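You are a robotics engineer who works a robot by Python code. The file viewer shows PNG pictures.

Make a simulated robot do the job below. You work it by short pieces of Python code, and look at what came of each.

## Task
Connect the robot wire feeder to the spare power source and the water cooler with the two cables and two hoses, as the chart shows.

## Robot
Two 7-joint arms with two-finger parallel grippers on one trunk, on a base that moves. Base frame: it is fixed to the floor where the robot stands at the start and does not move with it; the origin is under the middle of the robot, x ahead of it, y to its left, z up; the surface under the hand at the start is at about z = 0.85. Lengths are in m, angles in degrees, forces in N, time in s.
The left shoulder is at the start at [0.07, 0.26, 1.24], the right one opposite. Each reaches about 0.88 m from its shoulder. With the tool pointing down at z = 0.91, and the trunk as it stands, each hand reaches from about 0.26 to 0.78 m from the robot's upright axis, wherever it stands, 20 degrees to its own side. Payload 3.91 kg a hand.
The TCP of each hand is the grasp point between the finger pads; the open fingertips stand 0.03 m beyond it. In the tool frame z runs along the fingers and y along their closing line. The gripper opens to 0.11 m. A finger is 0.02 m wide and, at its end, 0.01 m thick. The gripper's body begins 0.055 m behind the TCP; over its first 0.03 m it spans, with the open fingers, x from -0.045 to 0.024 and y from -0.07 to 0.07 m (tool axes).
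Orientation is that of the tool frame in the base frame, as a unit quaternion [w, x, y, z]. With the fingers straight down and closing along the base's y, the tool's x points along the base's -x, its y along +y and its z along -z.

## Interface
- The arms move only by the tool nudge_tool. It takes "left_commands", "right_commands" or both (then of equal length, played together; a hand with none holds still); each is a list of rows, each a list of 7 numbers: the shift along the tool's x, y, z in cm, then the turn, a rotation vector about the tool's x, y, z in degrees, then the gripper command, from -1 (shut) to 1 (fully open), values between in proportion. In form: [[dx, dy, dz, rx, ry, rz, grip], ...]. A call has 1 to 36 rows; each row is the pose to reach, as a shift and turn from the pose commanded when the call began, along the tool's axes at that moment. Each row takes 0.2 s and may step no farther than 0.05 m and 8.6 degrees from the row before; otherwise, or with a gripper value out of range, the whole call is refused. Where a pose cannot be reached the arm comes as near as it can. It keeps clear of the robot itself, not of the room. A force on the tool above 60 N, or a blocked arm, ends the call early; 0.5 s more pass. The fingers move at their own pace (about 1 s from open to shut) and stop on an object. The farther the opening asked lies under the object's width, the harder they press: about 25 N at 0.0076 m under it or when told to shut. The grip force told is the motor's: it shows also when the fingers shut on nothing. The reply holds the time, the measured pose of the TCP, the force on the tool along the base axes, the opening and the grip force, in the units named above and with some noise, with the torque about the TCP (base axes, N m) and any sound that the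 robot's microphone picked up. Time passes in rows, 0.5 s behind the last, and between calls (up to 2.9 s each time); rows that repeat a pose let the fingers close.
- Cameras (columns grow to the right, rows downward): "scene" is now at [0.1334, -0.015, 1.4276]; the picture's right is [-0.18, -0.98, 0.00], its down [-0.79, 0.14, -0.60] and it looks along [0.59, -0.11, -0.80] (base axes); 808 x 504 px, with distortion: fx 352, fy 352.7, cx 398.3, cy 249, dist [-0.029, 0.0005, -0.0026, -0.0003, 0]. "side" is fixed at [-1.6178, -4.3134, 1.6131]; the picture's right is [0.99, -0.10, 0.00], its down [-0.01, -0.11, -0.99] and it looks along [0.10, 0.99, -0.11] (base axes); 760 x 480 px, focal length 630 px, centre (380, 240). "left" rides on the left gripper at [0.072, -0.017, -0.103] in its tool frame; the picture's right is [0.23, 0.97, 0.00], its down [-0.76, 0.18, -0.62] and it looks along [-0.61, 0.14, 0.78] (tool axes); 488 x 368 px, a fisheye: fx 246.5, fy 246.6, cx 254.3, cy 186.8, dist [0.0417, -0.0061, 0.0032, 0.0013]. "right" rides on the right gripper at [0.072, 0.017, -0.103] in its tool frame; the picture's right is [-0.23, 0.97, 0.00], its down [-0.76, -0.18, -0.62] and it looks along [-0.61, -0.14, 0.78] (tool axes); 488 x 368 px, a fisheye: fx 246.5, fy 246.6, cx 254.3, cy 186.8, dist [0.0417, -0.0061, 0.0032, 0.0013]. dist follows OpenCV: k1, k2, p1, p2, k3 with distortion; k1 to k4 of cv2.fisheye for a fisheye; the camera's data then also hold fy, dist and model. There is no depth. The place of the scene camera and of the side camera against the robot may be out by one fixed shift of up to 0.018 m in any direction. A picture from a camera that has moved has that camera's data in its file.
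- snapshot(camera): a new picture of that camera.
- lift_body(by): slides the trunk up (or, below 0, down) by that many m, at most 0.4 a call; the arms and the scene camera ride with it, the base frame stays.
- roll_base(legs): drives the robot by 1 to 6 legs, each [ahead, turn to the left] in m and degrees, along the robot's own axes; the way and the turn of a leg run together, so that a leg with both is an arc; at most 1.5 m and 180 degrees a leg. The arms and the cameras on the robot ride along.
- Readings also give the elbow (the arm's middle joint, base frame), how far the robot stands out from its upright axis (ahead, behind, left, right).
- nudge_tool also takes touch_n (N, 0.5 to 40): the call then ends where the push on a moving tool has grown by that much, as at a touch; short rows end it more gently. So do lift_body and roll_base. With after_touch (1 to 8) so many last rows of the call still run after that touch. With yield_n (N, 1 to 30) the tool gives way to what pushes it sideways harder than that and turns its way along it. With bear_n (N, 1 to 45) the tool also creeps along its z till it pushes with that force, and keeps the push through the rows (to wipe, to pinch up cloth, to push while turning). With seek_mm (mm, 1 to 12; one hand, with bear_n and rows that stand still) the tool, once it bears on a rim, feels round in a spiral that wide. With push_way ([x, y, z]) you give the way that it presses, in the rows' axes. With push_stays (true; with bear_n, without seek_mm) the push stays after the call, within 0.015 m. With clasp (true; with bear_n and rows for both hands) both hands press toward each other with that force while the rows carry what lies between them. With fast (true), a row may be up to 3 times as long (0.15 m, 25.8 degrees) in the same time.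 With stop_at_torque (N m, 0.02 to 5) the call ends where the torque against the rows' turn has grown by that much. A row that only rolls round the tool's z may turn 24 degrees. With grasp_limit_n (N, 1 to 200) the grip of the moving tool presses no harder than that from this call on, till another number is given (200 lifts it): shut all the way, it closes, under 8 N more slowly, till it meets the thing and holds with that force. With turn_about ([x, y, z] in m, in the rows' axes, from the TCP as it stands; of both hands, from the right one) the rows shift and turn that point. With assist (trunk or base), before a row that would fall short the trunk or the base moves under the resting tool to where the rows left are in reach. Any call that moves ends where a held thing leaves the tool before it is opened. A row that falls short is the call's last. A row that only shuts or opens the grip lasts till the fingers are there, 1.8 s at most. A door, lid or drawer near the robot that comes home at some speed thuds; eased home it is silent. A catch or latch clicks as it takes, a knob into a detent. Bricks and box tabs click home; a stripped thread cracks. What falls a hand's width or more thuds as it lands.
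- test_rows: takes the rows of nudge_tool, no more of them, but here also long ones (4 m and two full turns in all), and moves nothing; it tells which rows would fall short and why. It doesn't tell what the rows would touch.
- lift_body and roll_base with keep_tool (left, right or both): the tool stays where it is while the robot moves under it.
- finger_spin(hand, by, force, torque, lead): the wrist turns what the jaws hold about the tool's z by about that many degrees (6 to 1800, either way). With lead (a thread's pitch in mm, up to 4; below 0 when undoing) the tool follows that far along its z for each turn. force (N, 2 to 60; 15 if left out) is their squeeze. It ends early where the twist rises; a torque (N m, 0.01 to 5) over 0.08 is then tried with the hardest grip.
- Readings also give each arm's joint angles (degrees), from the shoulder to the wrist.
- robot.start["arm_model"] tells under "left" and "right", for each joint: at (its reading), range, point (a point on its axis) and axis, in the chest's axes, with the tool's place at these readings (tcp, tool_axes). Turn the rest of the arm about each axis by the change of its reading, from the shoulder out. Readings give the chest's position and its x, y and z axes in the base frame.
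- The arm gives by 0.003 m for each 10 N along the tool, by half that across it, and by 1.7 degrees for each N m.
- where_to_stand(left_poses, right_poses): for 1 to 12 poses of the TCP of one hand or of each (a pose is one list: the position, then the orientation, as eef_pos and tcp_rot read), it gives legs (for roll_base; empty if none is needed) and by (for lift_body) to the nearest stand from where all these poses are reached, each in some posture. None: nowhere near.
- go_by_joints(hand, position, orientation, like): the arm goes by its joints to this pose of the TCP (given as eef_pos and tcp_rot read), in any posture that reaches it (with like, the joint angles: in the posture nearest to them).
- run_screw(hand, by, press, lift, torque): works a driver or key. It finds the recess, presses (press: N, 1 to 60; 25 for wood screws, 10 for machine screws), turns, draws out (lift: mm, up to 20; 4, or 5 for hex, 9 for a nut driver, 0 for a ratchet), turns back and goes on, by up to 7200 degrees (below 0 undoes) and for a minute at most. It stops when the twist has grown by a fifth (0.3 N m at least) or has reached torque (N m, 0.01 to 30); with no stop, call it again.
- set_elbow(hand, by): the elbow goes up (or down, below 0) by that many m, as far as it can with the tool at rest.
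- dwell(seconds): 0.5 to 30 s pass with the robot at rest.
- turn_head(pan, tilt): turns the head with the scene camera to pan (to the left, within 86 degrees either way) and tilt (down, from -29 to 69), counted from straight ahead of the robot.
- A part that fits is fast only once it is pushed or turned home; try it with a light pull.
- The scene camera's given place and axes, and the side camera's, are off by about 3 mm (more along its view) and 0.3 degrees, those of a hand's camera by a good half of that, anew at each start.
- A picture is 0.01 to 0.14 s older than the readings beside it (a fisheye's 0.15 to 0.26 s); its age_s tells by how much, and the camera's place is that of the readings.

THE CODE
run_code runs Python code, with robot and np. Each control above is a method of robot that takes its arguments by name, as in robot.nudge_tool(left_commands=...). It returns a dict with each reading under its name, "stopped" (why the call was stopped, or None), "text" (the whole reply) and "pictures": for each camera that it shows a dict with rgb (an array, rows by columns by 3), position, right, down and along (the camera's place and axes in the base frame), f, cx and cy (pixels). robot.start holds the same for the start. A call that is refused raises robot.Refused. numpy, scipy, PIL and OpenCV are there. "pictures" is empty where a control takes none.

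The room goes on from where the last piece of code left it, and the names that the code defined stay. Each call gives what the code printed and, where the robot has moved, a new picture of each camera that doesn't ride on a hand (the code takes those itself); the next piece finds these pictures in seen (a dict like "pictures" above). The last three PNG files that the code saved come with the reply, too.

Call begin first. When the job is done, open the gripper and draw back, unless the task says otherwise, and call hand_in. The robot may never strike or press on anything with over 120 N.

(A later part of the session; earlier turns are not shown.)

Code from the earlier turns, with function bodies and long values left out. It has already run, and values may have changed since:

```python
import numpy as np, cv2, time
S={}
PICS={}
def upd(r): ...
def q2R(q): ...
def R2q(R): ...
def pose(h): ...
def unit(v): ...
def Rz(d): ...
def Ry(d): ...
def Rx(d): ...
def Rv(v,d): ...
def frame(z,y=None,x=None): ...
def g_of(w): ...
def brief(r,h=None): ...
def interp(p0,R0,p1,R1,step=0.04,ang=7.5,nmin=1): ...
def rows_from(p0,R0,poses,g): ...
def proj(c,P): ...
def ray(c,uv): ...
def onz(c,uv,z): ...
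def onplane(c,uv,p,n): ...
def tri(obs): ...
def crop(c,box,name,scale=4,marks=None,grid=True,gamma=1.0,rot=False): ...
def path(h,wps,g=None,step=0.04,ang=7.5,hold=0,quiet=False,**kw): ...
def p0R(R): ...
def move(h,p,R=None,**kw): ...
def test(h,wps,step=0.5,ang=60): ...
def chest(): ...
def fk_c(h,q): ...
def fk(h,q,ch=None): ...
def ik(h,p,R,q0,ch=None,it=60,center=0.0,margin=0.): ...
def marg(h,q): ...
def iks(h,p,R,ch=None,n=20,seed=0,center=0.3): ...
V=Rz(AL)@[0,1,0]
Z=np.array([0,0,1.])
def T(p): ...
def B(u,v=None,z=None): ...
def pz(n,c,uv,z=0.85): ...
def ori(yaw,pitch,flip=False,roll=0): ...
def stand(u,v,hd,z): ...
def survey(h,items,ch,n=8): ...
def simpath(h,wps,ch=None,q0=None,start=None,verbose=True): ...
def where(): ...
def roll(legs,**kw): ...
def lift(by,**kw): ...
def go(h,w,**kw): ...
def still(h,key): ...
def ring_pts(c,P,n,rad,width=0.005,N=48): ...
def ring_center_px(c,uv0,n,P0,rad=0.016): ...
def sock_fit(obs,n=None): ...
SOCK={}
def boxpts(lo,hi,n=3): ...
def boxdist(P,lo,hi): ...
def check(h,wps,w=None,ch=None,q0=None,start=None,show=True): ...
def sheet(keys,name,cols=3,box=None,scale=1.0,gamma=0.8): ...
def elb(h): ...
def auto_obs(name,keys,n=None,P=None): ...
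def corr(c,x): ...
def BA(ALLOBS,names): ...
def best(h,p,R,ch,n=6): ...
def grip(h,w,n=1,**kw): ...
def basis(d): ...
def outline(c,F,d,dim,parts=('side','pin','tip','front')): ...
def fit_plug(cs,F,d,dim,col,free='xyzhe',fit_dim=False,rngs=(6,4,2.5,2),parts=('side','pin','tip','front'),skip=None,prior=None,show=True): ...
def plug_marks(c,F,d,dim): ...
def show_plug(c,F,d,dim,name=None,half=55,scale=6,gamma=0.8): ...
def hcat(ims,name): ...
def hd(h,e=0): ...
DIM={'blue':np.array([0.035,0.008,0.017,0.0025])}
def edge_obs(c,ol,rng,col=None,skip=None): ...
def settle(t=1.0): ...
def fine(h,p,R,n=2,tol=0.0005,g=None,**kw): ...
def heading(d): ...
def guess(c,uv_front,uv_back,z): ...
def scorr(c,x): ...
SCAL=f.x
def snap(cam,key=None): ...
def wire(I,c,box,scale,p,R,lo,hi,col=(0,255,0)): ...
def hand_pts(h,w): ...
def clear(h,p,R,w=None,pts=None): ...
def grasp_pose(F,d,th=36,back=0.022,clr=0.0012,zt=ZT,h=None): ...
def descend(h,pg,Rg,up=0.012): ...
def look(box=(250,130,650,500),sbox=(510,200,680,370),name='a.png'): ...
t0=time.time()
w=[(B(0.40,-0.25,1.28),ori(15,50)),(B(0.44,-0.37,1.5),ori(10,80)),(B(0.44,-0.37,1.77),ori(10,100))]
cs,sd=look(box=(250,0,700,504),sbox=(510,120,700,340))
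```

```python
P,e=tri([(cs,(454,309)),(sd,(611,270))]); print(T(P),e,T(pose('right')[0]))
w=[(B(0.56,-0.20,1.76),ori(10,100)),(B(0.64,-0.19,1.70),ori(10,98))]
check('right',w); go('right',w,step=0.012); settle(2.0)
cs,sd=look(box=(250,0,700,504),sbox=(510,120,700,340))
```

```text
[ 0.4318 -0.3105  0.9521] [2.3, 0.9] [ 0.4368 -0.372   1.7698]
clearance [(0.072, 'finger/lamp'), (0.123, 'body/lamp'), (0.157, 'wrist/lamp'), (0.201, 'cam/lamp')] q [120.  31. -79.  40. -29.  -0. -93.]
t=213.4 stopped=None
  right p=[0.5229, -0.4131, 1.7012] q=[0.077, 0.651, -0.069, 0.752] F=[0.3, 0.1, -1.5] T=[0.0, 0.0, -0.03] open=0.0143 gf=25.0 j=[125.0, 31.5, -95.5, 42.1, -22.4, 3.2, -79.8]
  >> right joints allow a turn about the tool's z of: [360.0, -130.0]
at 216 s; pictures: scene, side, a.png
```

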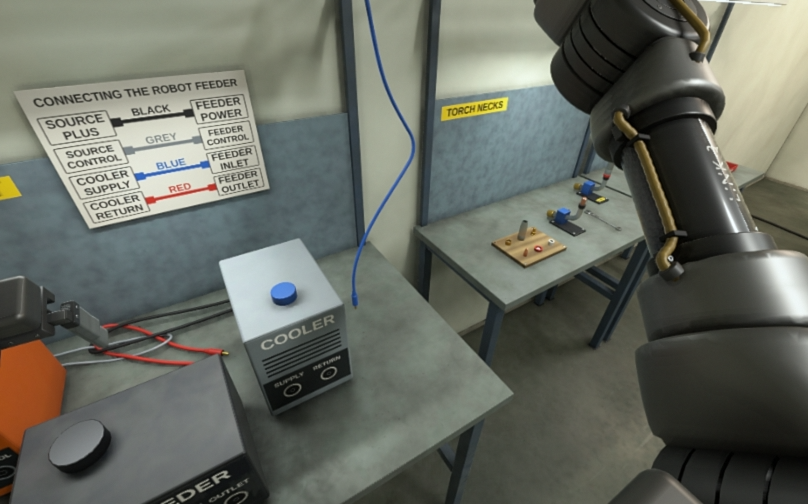

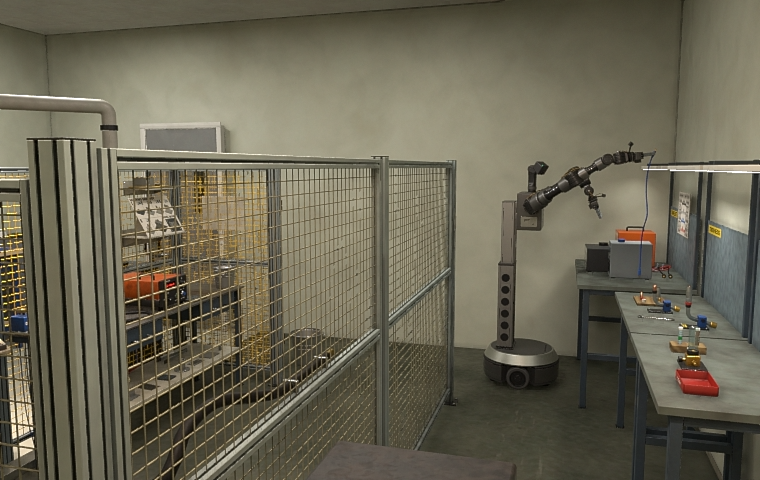

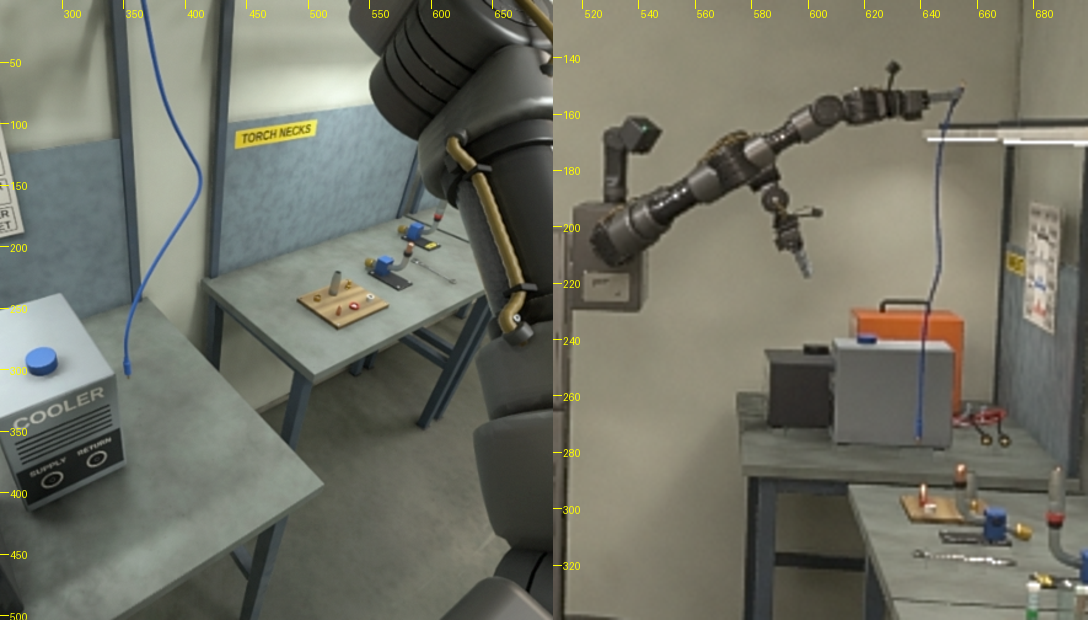

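```python
def ins_pose(S_,th=36): return S_+B(-0.055,0,0.023),ori(0.8,th)
for u,z in[(-0.29,1.35),(-0.29,1.42)]:
    ch=stand(u,0.21,-1.9,z); print(u,z)
    survey('right',[('high',B(0.2,0.0,1.86),ori(10,100)),('supply',*ins_pose(SOCK['supply']))],ch,n=6)
    survey('left',[('air%d'%f,B(0.19,0.08,1.1),ori(f,54,True)) for f in(-20,-45,-70)]+[('inlet',*ins_pose(SOCK['inlet']))],ch,n=8)
```

```text
-0.29 1.35
right high [([151, 30, -73, 80, -71, -23, -49], 13, [-0.08, -0.22, 1.66]), ([120, -16, 31, 84, -57, -106, -146], 7, [0.08, 0.03, 1.56])]
right supply [([67, 13, -86, 70, -49, -46, -56], 35, [0.12, -0.12, 1.2]), ([51, 12, -58, 71, -45, -61, -84], 35, [0.07, -0.11, 1.13])]
left air-20 [([103, -23, -118, 106, -78, -47, -151], 0, [0.11, 0.28, 1.41])]
left air-45 [([68, 6, -80, 112, -60, -60, 122], 24, [0.14, 0.46, 1.21])]
left air-70 [([69, 14, -81, 109, -42, -32, 90], 35, [0.14, 0.52, 1.22]), ([59, 12, -66, 108, -54, -35, 84], 30, [0.12, 0.51, 1.16])]
left inlet [([23, 18, -52, 110, 10, -88, -133], 27, [-0.05, 0.56, 1.02]), ([21, 17, -43, 109, -18, -88, -114], 27, [-0.05, 0.55, 1.01])]
-0.29 1.42
right high [([150, 36, -77, 99, -71, -26, -36], 13, [-0.08, -0.25, 1.71]), ([109, -22, 30, 102, -43, -110, -163], 1, [0.1, 0.07, 1.56])]
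right supply [([60, 11, -87, 61, -35, -44, -69], 34, [0.1, -0.1, 1.23]), ([42, 8, -54, 63, -20, -57, -111], 31, [0.04, -0.09, 1.15])]
left air-20 [([91, -22, -122, 99, -75, -56, -158], 1, [0.12, 0.29, 1.41]), ([12, -23, -57, 100, 74, -55, -44], 0, [-0.13, 0.3, 1.09])]
left air-45 [([54, 10, -82, 108, -29, -62, 86], 33, [0.1, 0.49, 1.2])]
left air-70 [([58, 15, -81, 103, -34, -32, 75], 38, [0.11, 0.52, 1.23]), ([44, 10, -58, 102, -50, -38, 64], 33, [0.06, 0.5, 1.16])]
left inlet [([27, 22, -61, 100, -9, -77, -106], 38, [-0.03, 0.58, 1.11]), ([24, 21, -59, 100, 4, -77, -121], 38, [-0.05, 0.57, 1.09])]
at 216 s; pictures: none, as the robot has not moved
```

```python
w=[(B(0.58,-0.19,1.78),ori(10,100)),(B(0.36,-0.06,1.86),ori(10,100))]
check('right',w); go('right',w,step=0.015)
roll([[-0.13,0]])
w=[(B(0.22,0.33,1.2),ori(20,25)@Rz(-50)),(B(0.16,0.17,1.09),ori(-60,54,True))]
check('left',w,w=0.06); simpath('left',w); go('left',w,g=g_of(0.06)); elb('left')
upd(robot.turn_head(pan=-10,tilt=50)); settle(2)
cs,sd=look(box=(200,0,700,504),sbox=(490,110,690,340)); c=snap('left','h1'); crop(c,None,'b.png',1.5)
```

```text
clearance [(0.097, 'finger/lamp'), (0.14, 'body/lamp'), (0.176, 'wrist/lamp'), (0.224, 'cam/lamp')] q [146.  33. -67.  75. -69. -23. -61.]
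t=221.7 stopped=None
  right p=[0.3128, -0.1881, 1.8588] q=[0.076, 0.639, -0.065, 0.763] F=[0.0, -0.8, -0.7] T=[0.0, -0.02, -0.01] open=0.0143 gf=25.4 j=[155.4, 35.0, -86.3, 78.0, -59.4, -14.4, -53.1]
  >> right joints allow a turn about the tool's z of: [240.0, -130.0]
t=223.1 stopped=None
  left p=[0.3688, 0.2446, 1.2664] q=[0.049, 0.952, -0.219, 0.208] F=[-0.3, 0.2, -0.1] T=[0.0, 0.02, -0.03] open=0.1102 gf=0.1 j=[129.0, 25.0, -111.6, 117.2, -69.0, 4.4, -2.2]
  right p=[0.2035, -0.1377, 1.8574] q=[0.073, 0.642, -0.065, 0.76] F=[0.7, -0.2, -1.0] T=[-0.01, -0.02, 0.02] open=0.0143 gf=25.0 j=[155.3, 35.0, -86.4, 77.9, -59.3, -14.3, -53.2]
stand [-0.289   0.2079 -1.2   ] chest z 1.3468
clearance [(0.096, 'finger/feeder'), (0.133, 'body/feeder'), (0.182, 'wrist/feeder'), (0.187, 'finger/knob')] q [ 74.  26. -93. 128. -35. -45. 102.]
   [0.22 0.33 1.2 ] [ 127.   10. -118.  121.  -70.    1.   87.] minmarg 14 err [0.    0.002] elbow [0.11 0.49 1.56]
   [0.16 0.17 1.09] [ 71.  26. -89. 128. -39. -45. 101.] minmarg 16 err [0.    0.003] elbow [0.13 0.6  1.23]
t=228.1 stopped=None
  left p=[0.2079, 0.1018, 1.0905] q=[0.346, 0.581, 0.676, -0.294] F=[0.5, 0.0, 0.7] T=[0.02, 0.0, -0.03] open=0.0605 gf=0.0 j=[81.9, 24.8, -103.7, 127.8, -26.0, -45.0, 103.4]
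  >> left joints allow a turn about the tool's z of: [280.0, -70.0]
left j [81.9, 24.8, -103.7, 127.8, -26.0, -45.0, 103.4] elbow [0.138 0.59  1.289] left extent v 0.668
at 232 s; pictures: scene, side, a.png, b.png
```

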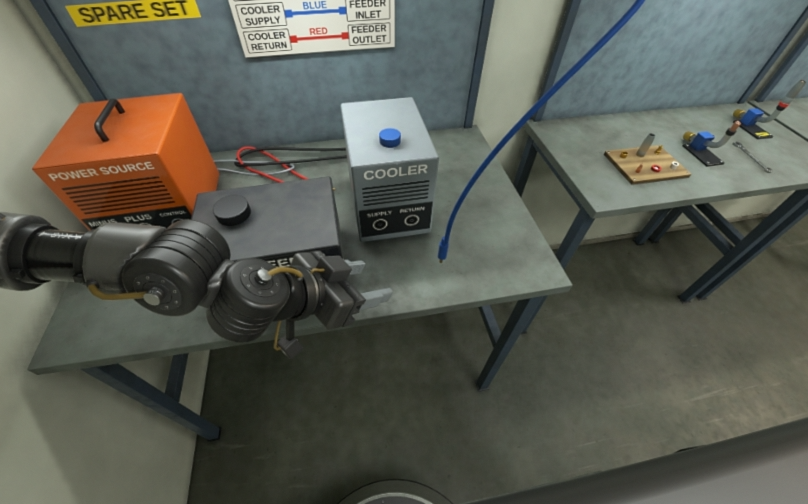

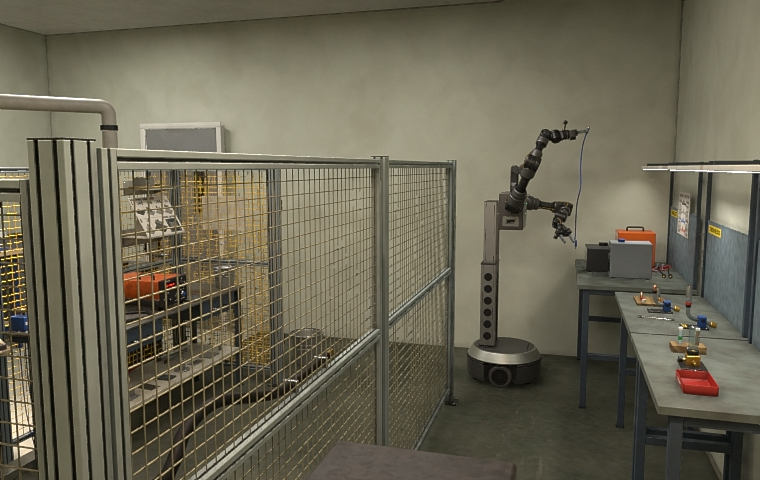

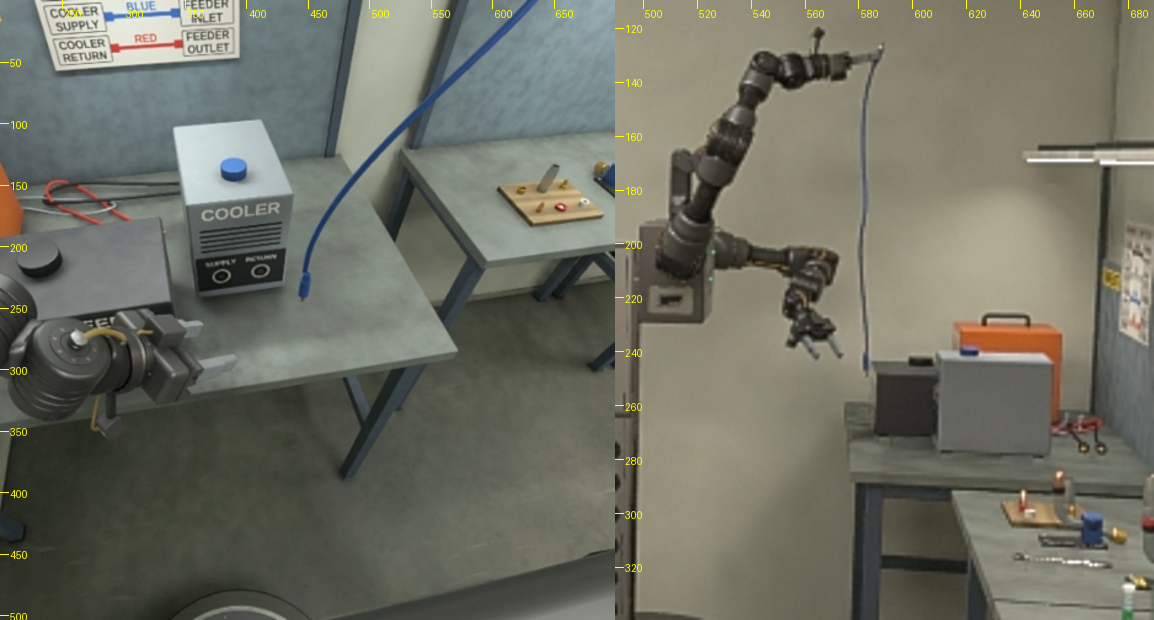

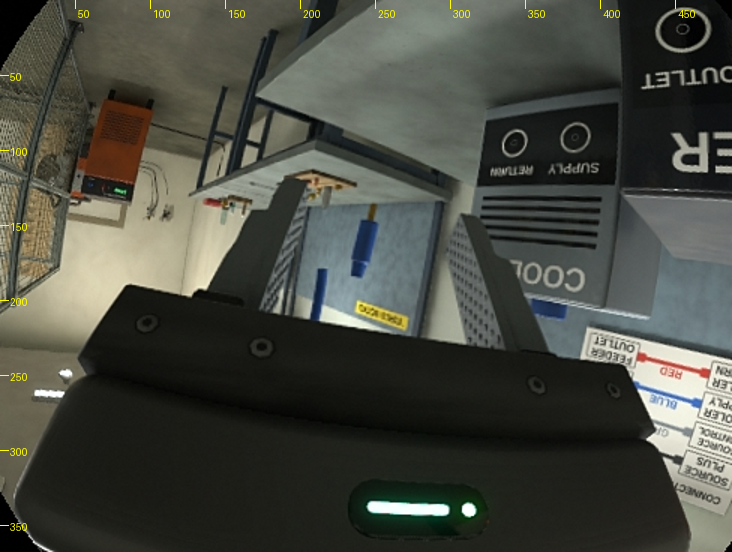

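```python
def pin_px(c,box):
    x0,y0,x1,y1=box; lab=cv2.cvtColor(c['rgb'][y0:y1,x0:x1].astype(np.float32)/255,cv2.COLOR_RGB2LAB)
    m=(lab[...,2]<-28)
    ys,xs=np.nonzero(m); 
    return (xs.mean()+x0,ys.mean()+y0,len(xs)) if len(xs) else None
ims=[]
for i in range(8):
    settle(0.5 if i!=4 else 6); c=snap('left'); print(S['time_s'],pin_px(c,(190,130,300,175))); ims.append(crop(c,(190,110,300,215),None,1.6,grid=False))
hcat(ims,'a.png')
```

```text
235.6 None
236.3 (np.float64(233.80434782608694), np.float64(158.7826086956522), 46)
237.0 (np.float64(215.2929292929293), np.float64(157.2929292929293), 99)
237.6 (np.float64(216.0721649484536), np.float64(158.01030927835052), 97)
243.6 (np.float64(217.75), np.float64(157.33333333333334), 108)
244.1 (np.float64(217.77319587628867), np.float64(157.57731958762886), 97)
244.6 (np.float64(217.7128712871287), np.float64(157.75247524752476), 101)
245.1 (np.float64(217.5), np.float64(157.90151515151516), 132)
at 245 s; pictures: scene, side, a.png
```

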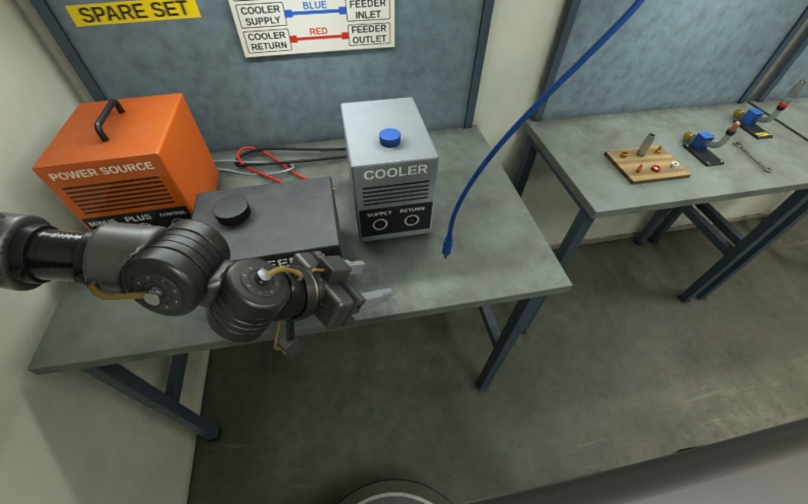

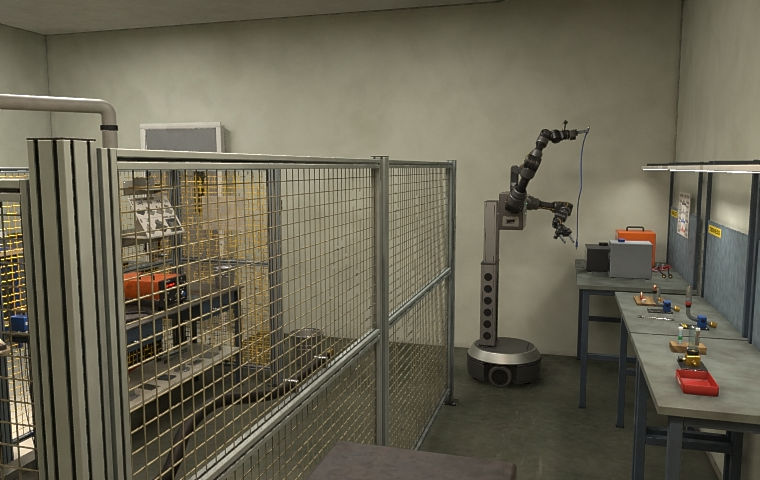

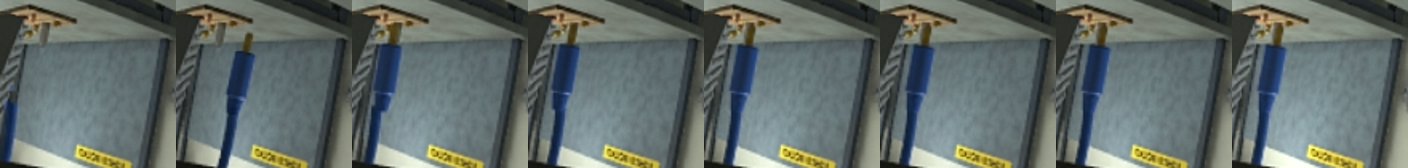

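```python
c=snap('left','h2'); cs=snap('scene')
P,e=tri([(c,(219.5,139)),(cs,(446.5,252))]); print(T(P),e)
F,d,_=fit_plug([c,cs],P,-Z,DIM['blue'],'blue',parts=('side','front'))
def air_pose(F,d,phi,th=36,back=0.021,zt=0.019):
    # tool z makes (90-th) with the pin; tool x toward the pin side
    f=hd(phi); f=unit(f-d*(f@d)); t=np.radians(th)
    z=np.sin(t)*d+np.cos(t)*f; x=np.cos(t)*d-np.sin(t)*f
    R=frame(z,x=x); return F-d*back-z*zt,R
pg,Rg=air_pose(F,d,-60)
pa=pg-hd(-60)*0.045
check('left',[(pa,Rg),(pg,Rg)],w=0.06); go('left',[(pa,Rg)],step=0.02); settle(1)
c2=snap('left','h3'); cs=snap('scene')
F,d,_=fit_plug([c,c2,cs],F,d,DIM['blue'],'blue',parts=('side','front'))
hcat([show_plug(x,F,d,DIM['blue'],half=h_,scale=220/h_) for x,h_ in((c,40),(c2,55),(cs,22))],'a.png')
```

```text
[0.2163 0.0123 1.0565] [1.3, 0.9]
F [0.2138 0.0138 1.0582] head 136.4 elev -88.9 dim [0.035  0.008  0.0172 0.0025] n 48 med 0.07
clearance [(0.103, 'finger/feeder'), (0.123, 'body/feeder'), (0.166, 'cam/feeder'), (0.17, 'wrist/feeder')] q [ 74.   4. -89. 101. -39. -39. 101.]
t=246.9 stopped=None
  left p=[0.1922, -0.0064, 1.0926] q=[0.338, 0.583, 0.679, -0.291] F=[0.8, 0.0, -0.1] T=[-0.02, -0.01, -0.03] open=0.0605 gf=0.1 j=[84.6, 7.9, -102.1, 111.8, -31.3, -41.1, 112.2]
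  >> left joints allow a turn about the tool's z of: [310.0, -90.0]
F [0.2151 0.0146 1.0568] head 133.6 elev -83.6 dim [0.035  0.008  0.0172 0.0025] n 72 med 0.79
at 248 s; pictures: scene, side, a.png
```

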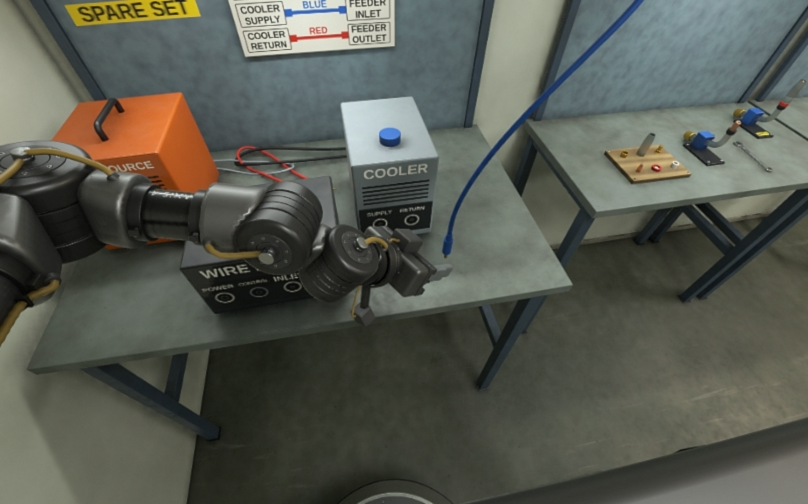

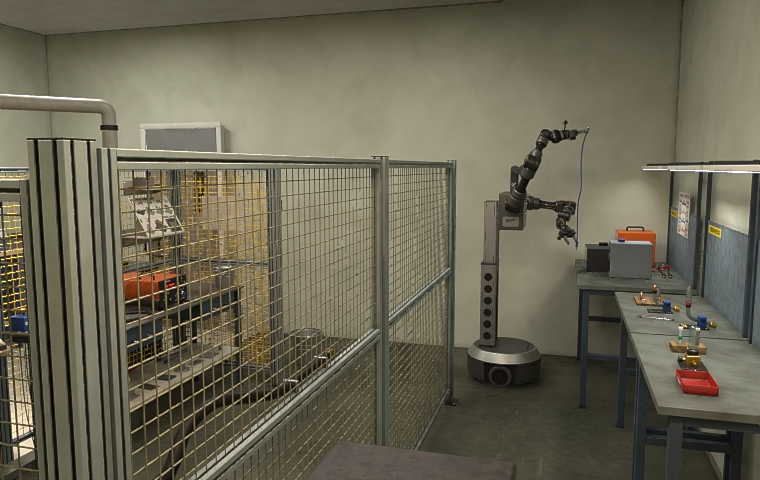

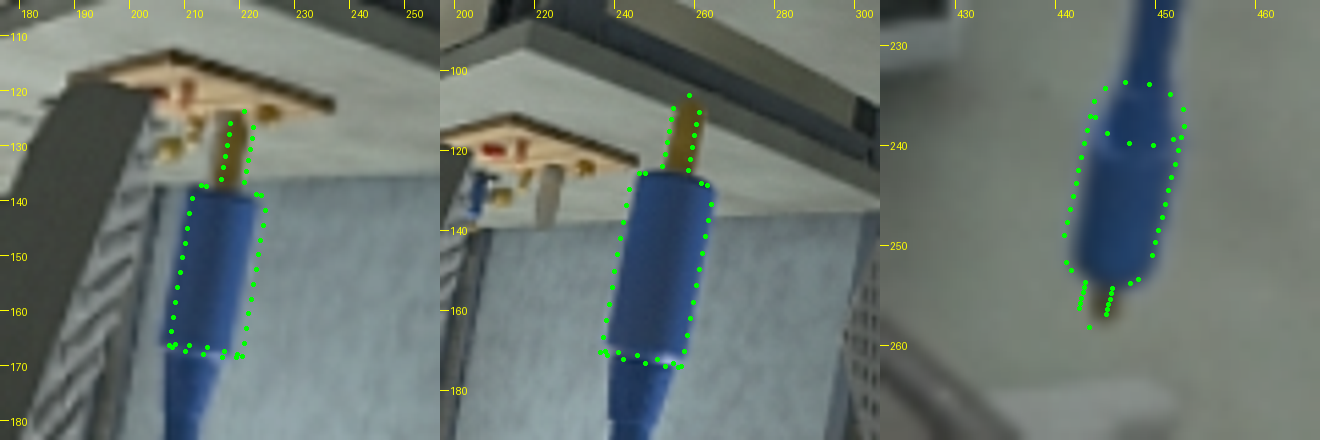

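```python
F,d,_=fit_plug([c2,cs],F,d,DIM['blue'],'blue',parts=('side','front','pin','tip'))
pg,Rg=air_pose(F,unit(d-Z),-60)
go('left',[(pg,Rg)],step=0.01,quiet=True); settle(1); print((T(pose('left')[0]-pg)*1000).round(1))
c3=snap('left','h4'); cs=snap('scene')
F,d,_=fit_plug([c3,cs],F,d,DIM['blue'],'blue',parts=('side','front','pin','tip'))
p,R=pose('left'); print('in tool',R.T@(F-d*0.021-p),R.T@d)
hcat([show_plug(x,F,d,DIM['blue'],half=h_,scale=250/h_) for x,h_ in((c3,80),(cs,35))],'a.png')
```

```text
F [0.2171 0.0132 1.0563] head 131.0 elev -85.6 dim [0.035  0.008  0.0172 0.0025] n 66 med 0.23
[-4.  -0.6  2.1]
F [0.2176 0.012  1.0568] head 144.9 elev -89.6 dim [0.035  0.008  0.0172 0.0025] n 50 med 0.22
in tool [0.0002 0.0035 0.0215] [ 0.7962 -0.0005  0.605 ]
at 250 s; pictures: scene, side, a.png
```

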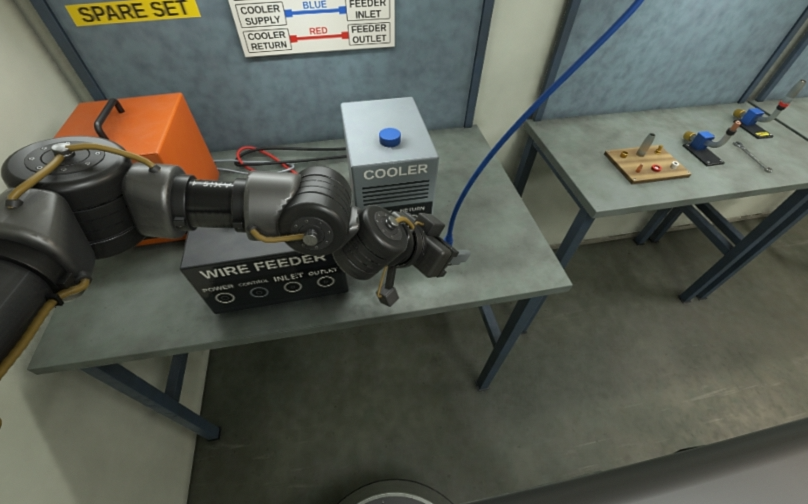

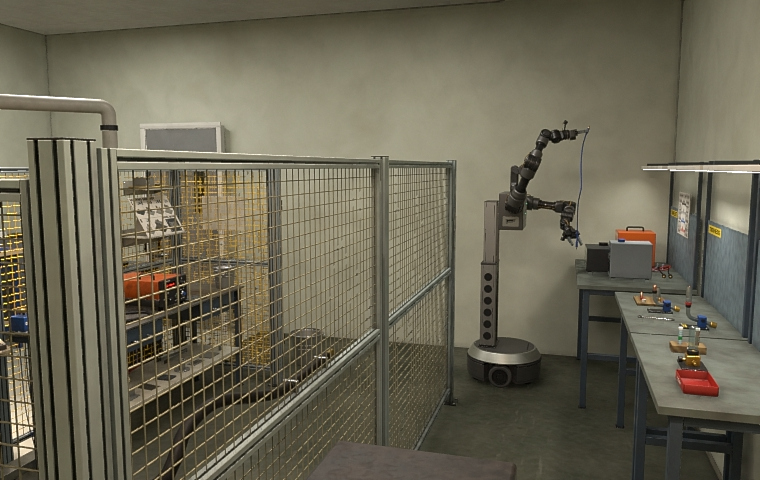

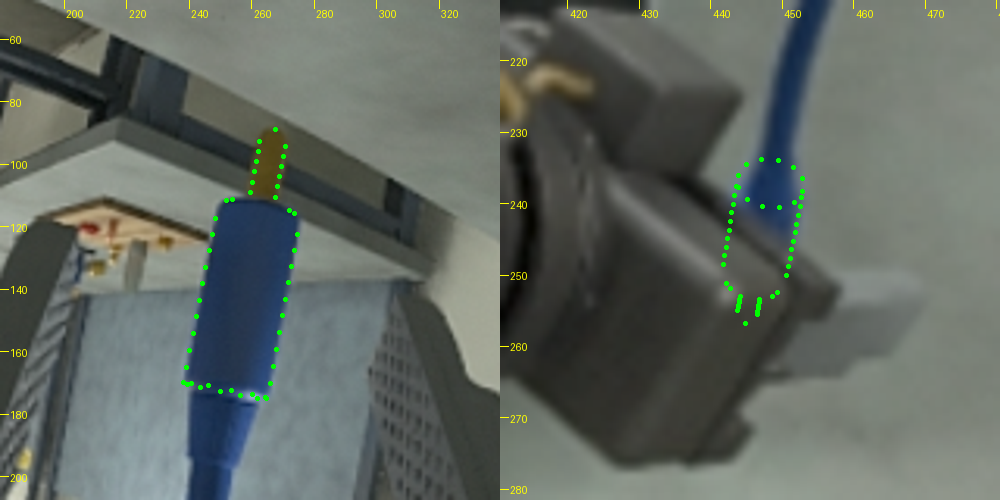

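```python
pg,Rg=air_pose(F,d,-60)
fine('left',pg,Rg,n=1)
grip('left',0); settle(0.5)
c=snap('left','h5'); crop(c,(180,60,340,230),'b.png',3)
w=[(B(0.24,-0.10,1.6),ori(10,80)),(B(0.27,-0.2,1.3),ori(10,50))]
check('right',w); simpath('right',w)
```

```text
fine err mm [ 1.1 -0.2 -0.7] deg 0.69 F [ 0.9  0.1 -0.1]
t=253.1 stopped=None
  left p=[0.2055, -0.0542, 1.0888] q=[0.337, 0.584, 0.678, -0.292] F=[-0.1, -0.8, 0.0] T=[0.0, 0.0, -0.01] open=0.0144 gf=25.0 j=[84.0, 2.6, -101.6, 100.6, -29.7, -35.6, 109.1]
  >> left joints allow a turn about the tool's z of: [310.0, -110.0]
clearance [(0.282, 'finger/cooler'), (0.34, 'finger/cap'), (0.344, 'body/cooler'), (0.38, 'wrist/cooler')] q [116.  69. -94. 119. -64. -13. -52.]
   [ 0.24 -0.1   1.6 ] [142.  54. -84. 116. -71. -16. -36.] minmarg 13 err [0.    0.004] elbow [-0.08 -0.35  1.54]
   [ 0.27 -0.2   1.3 ] [115.  69. -93. 119. -65. -13. -52.] minmarg 13 err [0.    0.004] elbow [-0.09 -0.4   1.41]
at 254 s; pictures: scene, side, b.png
```

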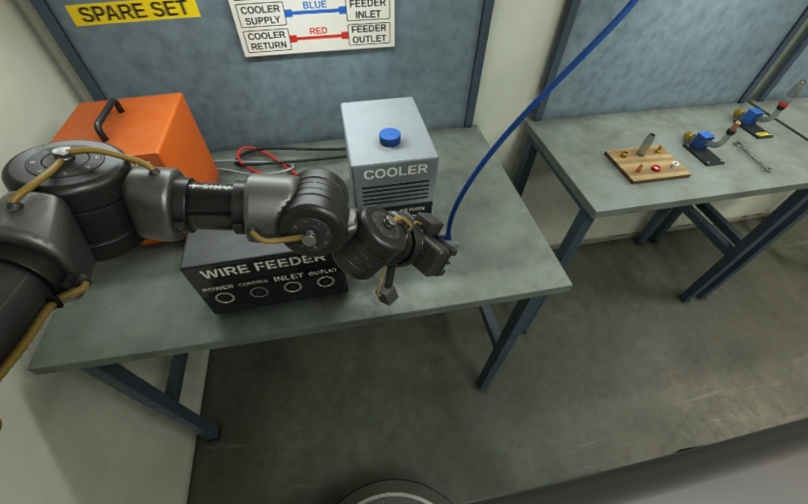

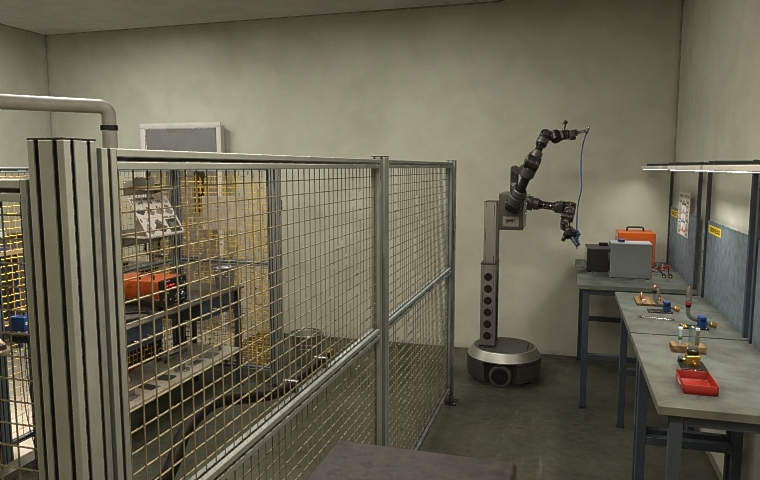

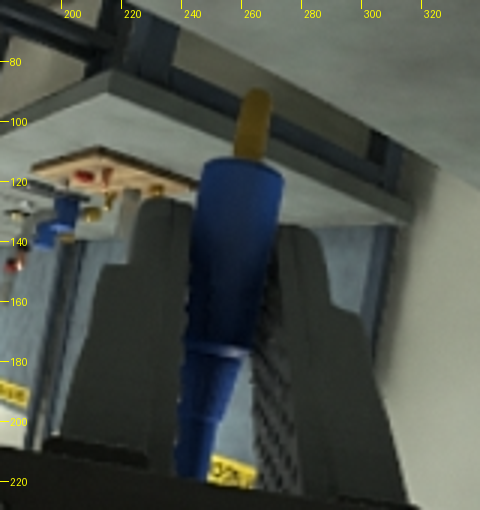

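```python
w=[(B(0.24,-0.15,1.7),ori(10,85)),(B(0.24,-0.3,1.35),ori(10,50))]
check('right',w); go('right',w,step=0.025,quiet=True)
p,R=pose('left')
R1=ori(-50,54,True)@Rz(90)
w=[(B(0.18,0.08,1.11),R1),(B(0.18,0.15,1.11),ori(-40,45))]
check('left',w); simpath('left',w); go('left',w,step=0.02,ang=6); elb('left')
settle(1); cs,sd=look(box=(150,50,750,504),sbox=(490,150,690,340))
```

```text
clearance [(0.389, 'finger/cooler'), (0.438, 'body/cooler'), (0.447, 'finger/lamp'), (0.449, 'finger/cap')] q [123.  78. -90. 108. -72.  -1. -69.]
clearance [(0.121, 'finger/feeder'), (0.133, 'cam/feeder'), (0.137, 'body/feeder'), (0.169, 'wrist/feeder')] q [  96.    6. -104.  123.  -62.  -46.  -18.]
   [0.18 0.08 1.11] [ 79.   7. -91. 116. -50. -53.  36.] minmarg 26 err [0. 0.] elbow [0.16 0.47 1.28]
   [0.18 0.15 1.11] [  96.    6. -105.  123.  -62.  -46.  -18.] minmarg 21 err [0.    0.004] elbow [0.16 0.46 1.38]
t=266.1 stopped=None
  left p=[0.2223, 0.0752, 1.1098] q=[0.199, 0.793, -0.471, 0.33] F=[-0.3, -0.1, -0.1] T=[-0.02, 0.02, 0.13] open=0.0144 gf=25.1 j=[114.0, -3.6, -127.5, 123.8, -36.0, -43.6, -12.8]
  >> left joints allow a turn about the tool's z of: [160.0, -190.0]
left j [114.0, -3.6, -127.5, 123.8, -36.0, -43.6, -12.8] elbow [0.134 0.409 1.484] left extent v 0.532
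at 267 s; pictures: scene, side, a.png
```

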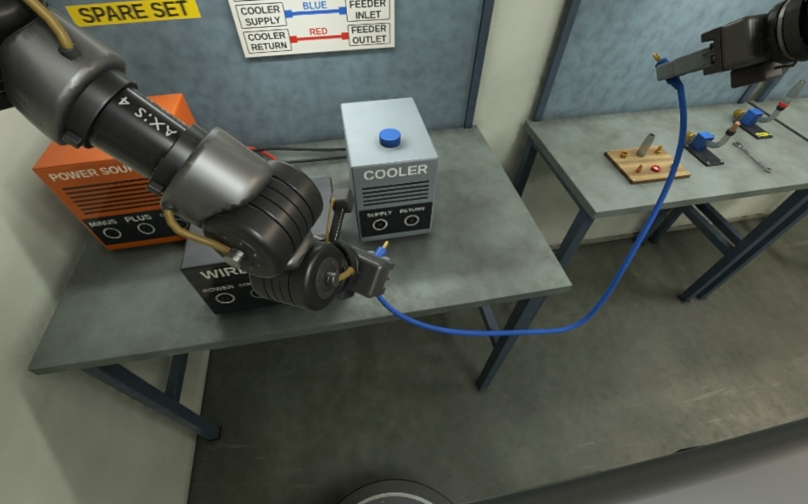

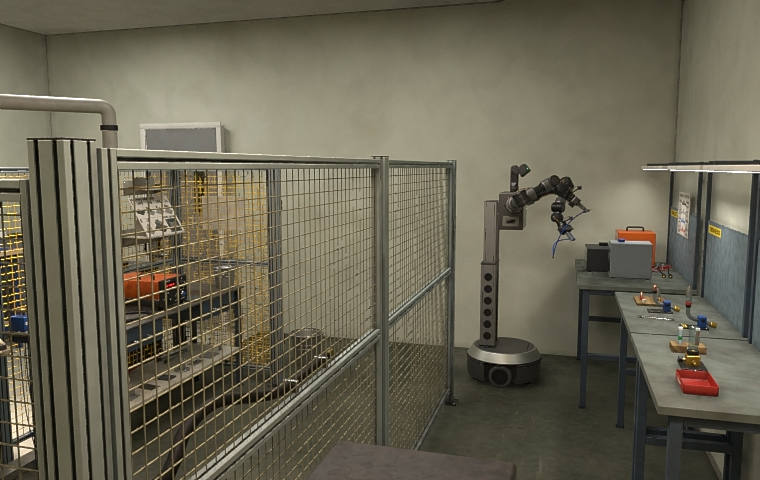

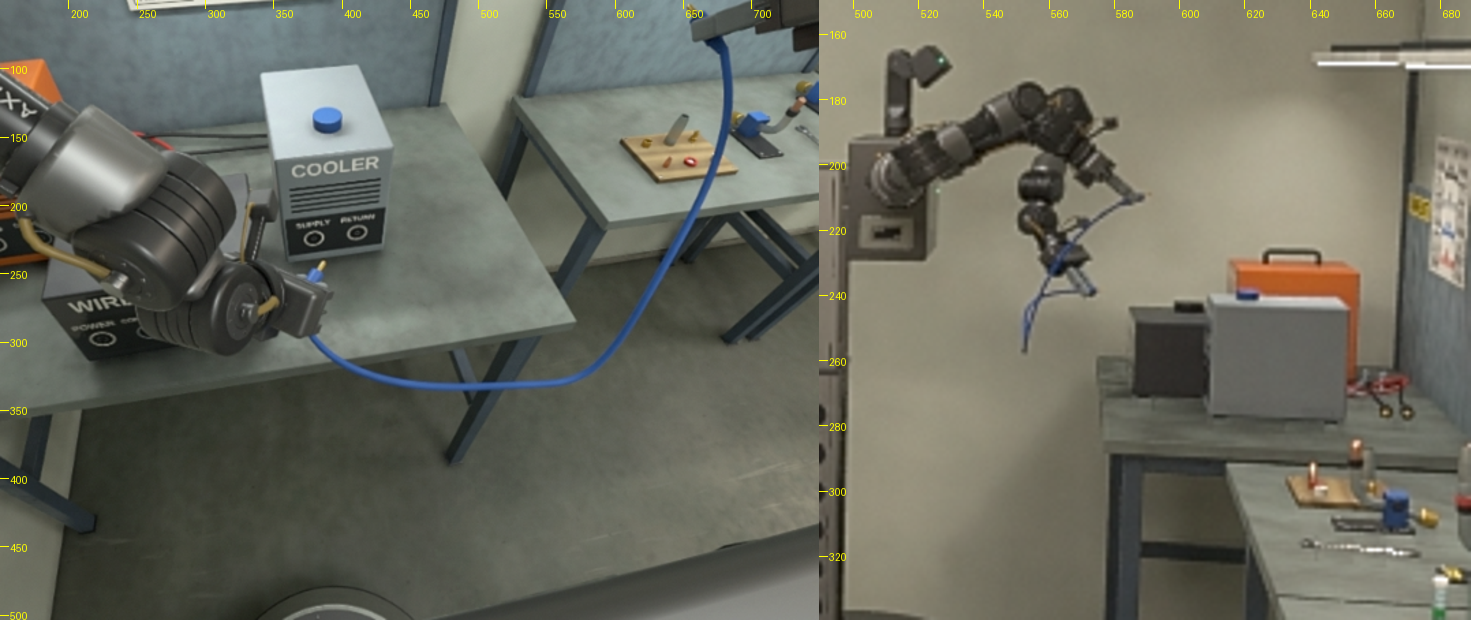

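```python
def blob(h,p,R,w=0.016,q=None):
    P=np.concatenate([v@R.T+p for v in hand_pts(h,w).values()]); r=np.zeros(len(P))+0.005
    P=np.r_[P,[p-R[:,2]*z for z in(.115,.14,.19)]]; r=np.r_[r,.04,.04,.056]
    if q is not None:
        pts=fk(h,q)[2]; P=np.r_[P,np.linspace(pts[3],pts[5],8)]; r=np.r_[r,[.058]*8]
    return P,r
def handgap(pl,Rl,pr,Rr):
    ql=ik('left',pl,Rl,S['left_joint angles'])[0]; qr=ik('right',pr,Rr,S['right_joint angles'])[0]
    A,ra=blob('left',pl,Rl,q=ql); Bq,rb=blob('right',pr,Rr,q=qr)
    return (np.linalg.norm(A[:,None]-Bq[None],axis=2)-ra[:,None]-rb[None]).min()
pl,Rl=B(0.19,0.17,1.11),ori(-50,42); pr,Rr=B(0.19,0.025,1.11),ori(50,42)
print(handgap(pl,Rl,pr,Rr))
go('left',[(pl,Rl)],quiet=True)
w=[(B(0.2,-0.12,1.15),ori(30,42)),(pr,Rr)]; check('right',w); go('right',w,step=0.02,quiet=True); settle(1.5)
cl=snap('left','m1l'); cr=snap('right','m1r'); cs=snap('scene')
def nominal(h,Ft=(0.017,0,0.033),th=36):
    p,R=pose(h); t=np.radians(th); return p+R@np.array(Ft),R@np.array([np.cos(t),0,np.sin(t)])
Fl,dl=nominal('left',(0.0168,0,0.0315)); Fr,dr=nominal('right',(0.015,0,0.040),32)
hcat([crop(c,(130,0,370,200),None,3,marks=np.r_[plug_marks(c,Fl,dl,DIM['blue']),plug_marks(c,Fr,dr,DIM['blue'])]) for c in(cl,cr)],'a.png')
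```

```text
0.06971897980817084
clearance [(0.186, 'finger/feeder'), (0.215, 'finger/cooler'), (0.224, 'body/cooler'), (0.231, 'finger/table')] q [ 82.  53. -88. 131. -49. -23. -74.]
at 279 s; pictures: scene, side, a.png
```

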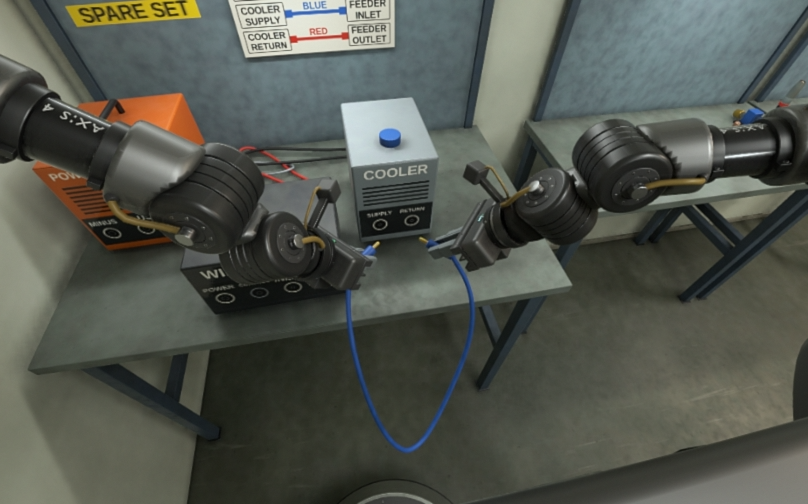

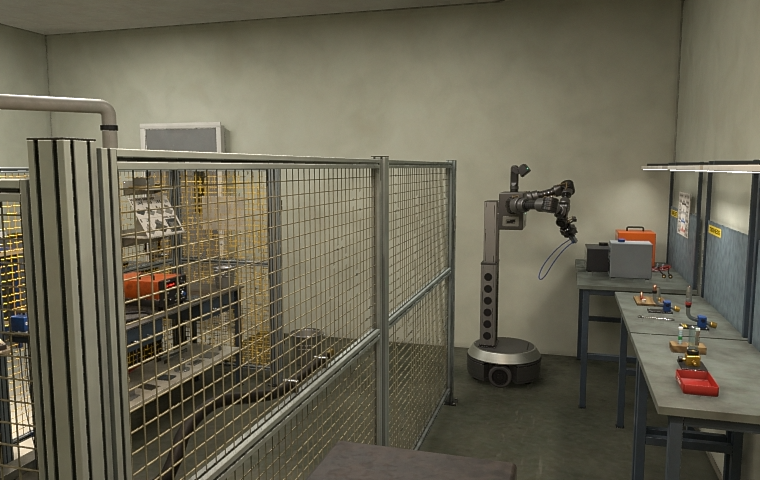

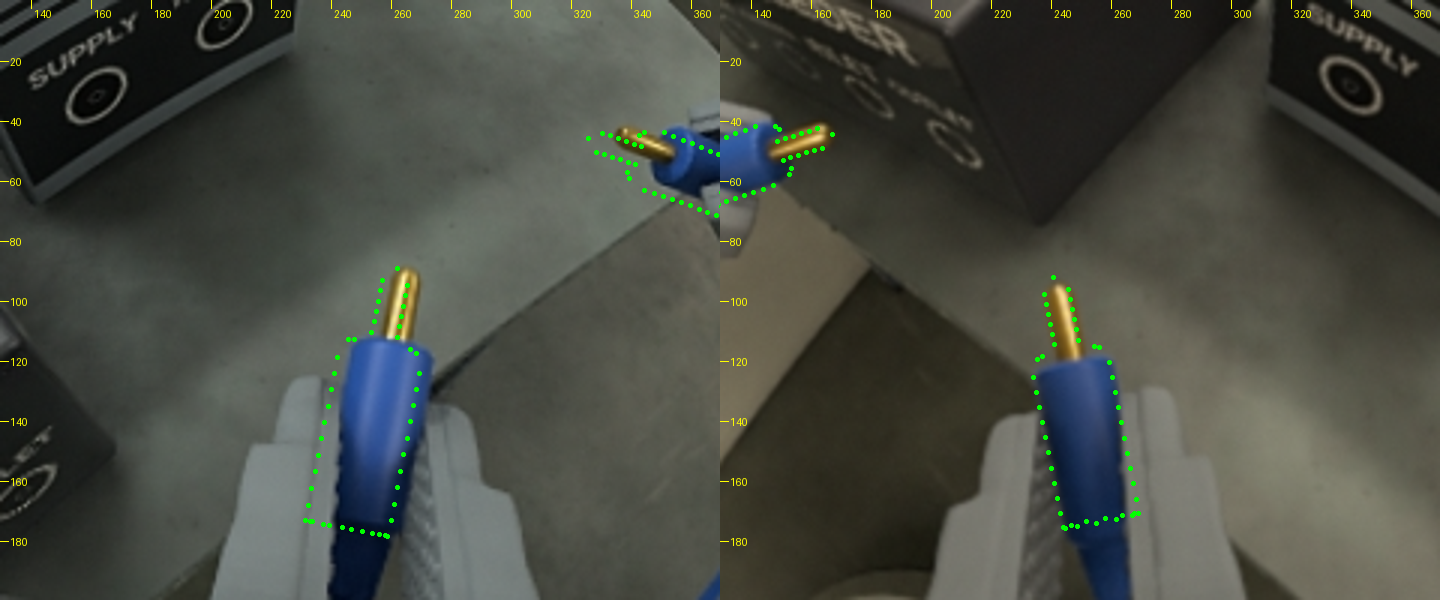

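```python
def in_tool(h,F,d,pp=None):
    p,R=pp or pose(h); Ft=R.T@(F-p); dt=R.T@d
    print('   ',h,'F_t',(Ft*1000).round(1),'theta %.1f yaw %.1f'%(np.degrees(np.arctan2(dt[2],dt[0])),np.degrees(np.arcsin(dt[1]))),'tip_t',((Ft+dt*0.0172)*1000).round(1)); return Ft,dt
def fit_pts(cs,pts,F,d,dim):
    """pts: per camera (tip px, front-centre px)"""
    Pt=tri([(c,p[0]) for c,p in zip(cs,pts)]); Pf=tri([(c,p[1]) for c,p in zip(cs,pts)]); print(Pt[1],Pf[1],'pin len',np.linalg.norm(Pt[0]-Pf[0]))
    return Pf[0],unit(Pt[0]-Pf[0])
hcat([crop(cl,(320,20,400,90),None,8),crop(cr,(100,20,180,90),None,8)],'a.png')
dimb=DIM['blue']
def skipper(h,c):
    # ignore the body's sides where the near finger hides them (own camera only)
    y0=128 if h=='right' else 122
    def sk(uv,tag): return tag=='side' and uv[1]>y0+12 and ((h=='right' and uv[0]>255) or (h=='left' and uv[0]<252))
    return sk
for h,c,F0,d0 in(('left',cl,Fl+0.0024*pose('left')[1][:,1],dl),('right',cr,Fr,dr)):
    F,d,_=fit_plug([c],F0,d0,dimb,'blue',skip=skipper(h,c),show=False); in_tool(h,F,d)
    F,d,_=fit_plug([c],F0,d0,dimb,'blue',skip=skipper(h,c),show=False,free='xyzh'); in_tool(h,F,d)
```

```text
left F_t [17.9  2.  30.2] theta 38.5 yaw 0.2 tip_t [31.4  2.1 40.9]
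    left F_t [17.5  2.2 31.5] theta 36.0 yaw -0.3 tip_t [31.4  2.1 41.6]
    right F_t [13.5  0.5 38.7] theta 29.4 yaw 0.2 tip_t [28.5  0.6 47.2]
    right F_t [14.   0.8 37.2] theta 32.0 yaw -0.3 tip_t [28.6  0.7 46.3]
at 279 s; pictures: a.png
```

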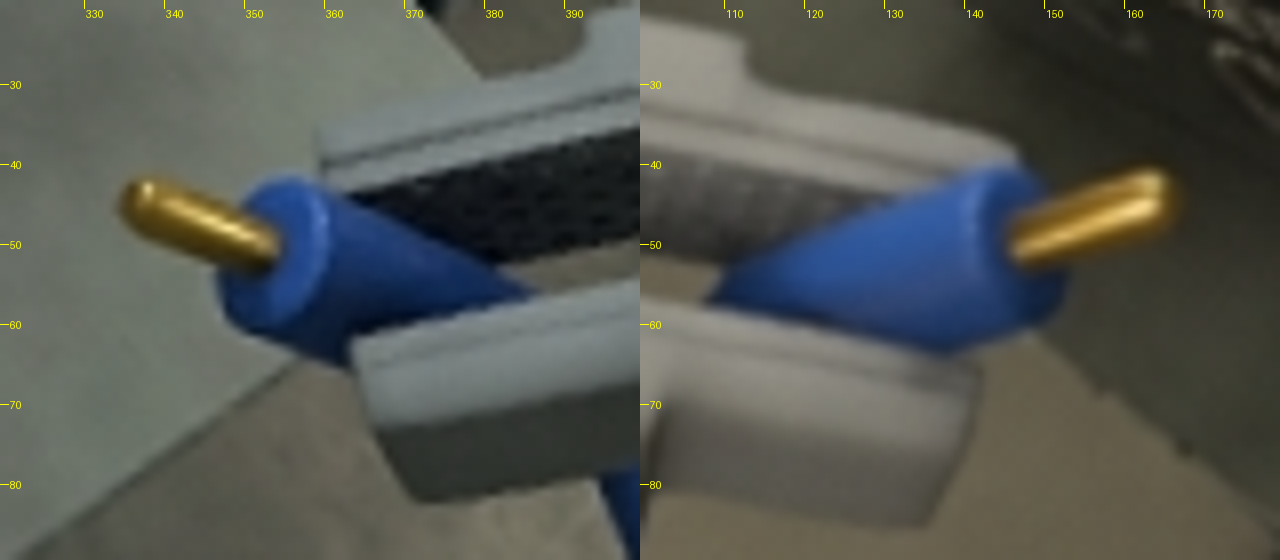

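```python
def outline(c,F,d,dim,parts=('side','pin','tip','front')):
    L,r,l,rp=dim; d=unit(d); C=c['position']; out=[]; Lm=c.get('Lmax',L)
    def sil(P,rad):
        w=C-P; w=w-d*(w@d); D=np.linalg.norm(w); w/=D; s=np.cross(d,w); ca=rad/D; sa=np.sqrt(1-ca*ca)
        return [(ca*w+sg*sa*s) for sg in(1,-1)],w,s
    for t in np.linspace(0.003,Lm-0.003,10):
        P=F-d*t
        for n in sil(P,r)[0]: out.append((P+n*r,P+n*(r+0.001),'side'))
    cs_=unit(C-F)@d; front_vis=cs_>0
    w=sil(F,r)[1]; s=np.cross(d,w)
    hid=(r-rp)*abs(cs_)/np.sqrt(1-cs_**2)
    for t in np.linspace(min(hid+0.002,l-0.006),l-0.003,6):
        P=F+d*t
        for n in sil(P,rp)[0]: out.append((P+n*rp,P+n*(rp+0.001),'pin'))
    Pt=F+d*(l-rp); e=unit(Pt-C); n=unit(d-e*(d@e))
    out+= [(Pt+n*rp,Pt+n*(rp+0.001),'tip')]*3
    for a in (-60,-45,45,60):
        n=(np.cos(np.radians(a))*w*(-1 if front_vis else 1)+np.sin(np.radians(a))*s)
        out.append((F+n*(r-0.0005),F+n*(r-0.0005)+d*0.001,'front'))
    return [o for o in out if o[2] in parts]
def cross(c,Lmax=0.014): d=dict(c); d['Lmax']=Lmax; return d
HOLD={}
ims=[]
for h,c,co,tip_o,fr_o,tip,fr in(('left',cl,cr,(163.5,45),(147,50.5),(265.5,92),(261,114)),('right',cr,cl,(337.5,45),(353.5,51),(242,98),(246.5,121))):
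    F,d=fit_pts([c,co],[(tip,fr),(tip_o,fr_o)],None,None,dimb); in_tool(h,F,d)
    sk=skipper(h,c)
    F,d,_=fit_plug([c,cross(co)],F,d,dimb,'blue',skip=lambda uv,tag: sk(uv,tag) and 200<uv[0]<300,rngs=(3,2,2)); HOLD[h]=in_tool(h,F,d)
    ims+=[show_plug(x,F,d,dimb,half=40,scale=4.5) for x in(c,co)]
hcat(ims,'a.png')
```

```text
[1.0, 0.8] [0.2, 0.1] pin len 0.014253070768066745
    left F_t [19.4  1.9 30.6] theta 37.9 yaw -0.8 tip_t [32.9  1.7 41.1]
F [0.2106 0.1457 1.1008] head -50.1 elev 6.4 dim [0.035  0.008  0.0172 0.0025] n 71 med 0.25
    left F_t [18.6  1.8 29.4] theta 36.1 yaw -0.2 tip_t [32.5  1.7 39.6]
[1.2, 1.0] [1.7, 1.4] pin len 0.014812201661529465
    right F_t [15.1  0.  33.2] theta 33.0 yaw 0.8 tip_t [29.6  0.2 42.6]
F [0.2127 0.0498 1.0924] head 49.8 elev 12.6 dim [0.035  0.008  0.0172 0.0025] n 72 med 0.23
    right F_t [14.5  0.9 34.9] theta 29.3 yaw -0.2 tip_t [29.5  0.9 43.3]
at 279 s; pictures: a.png
```

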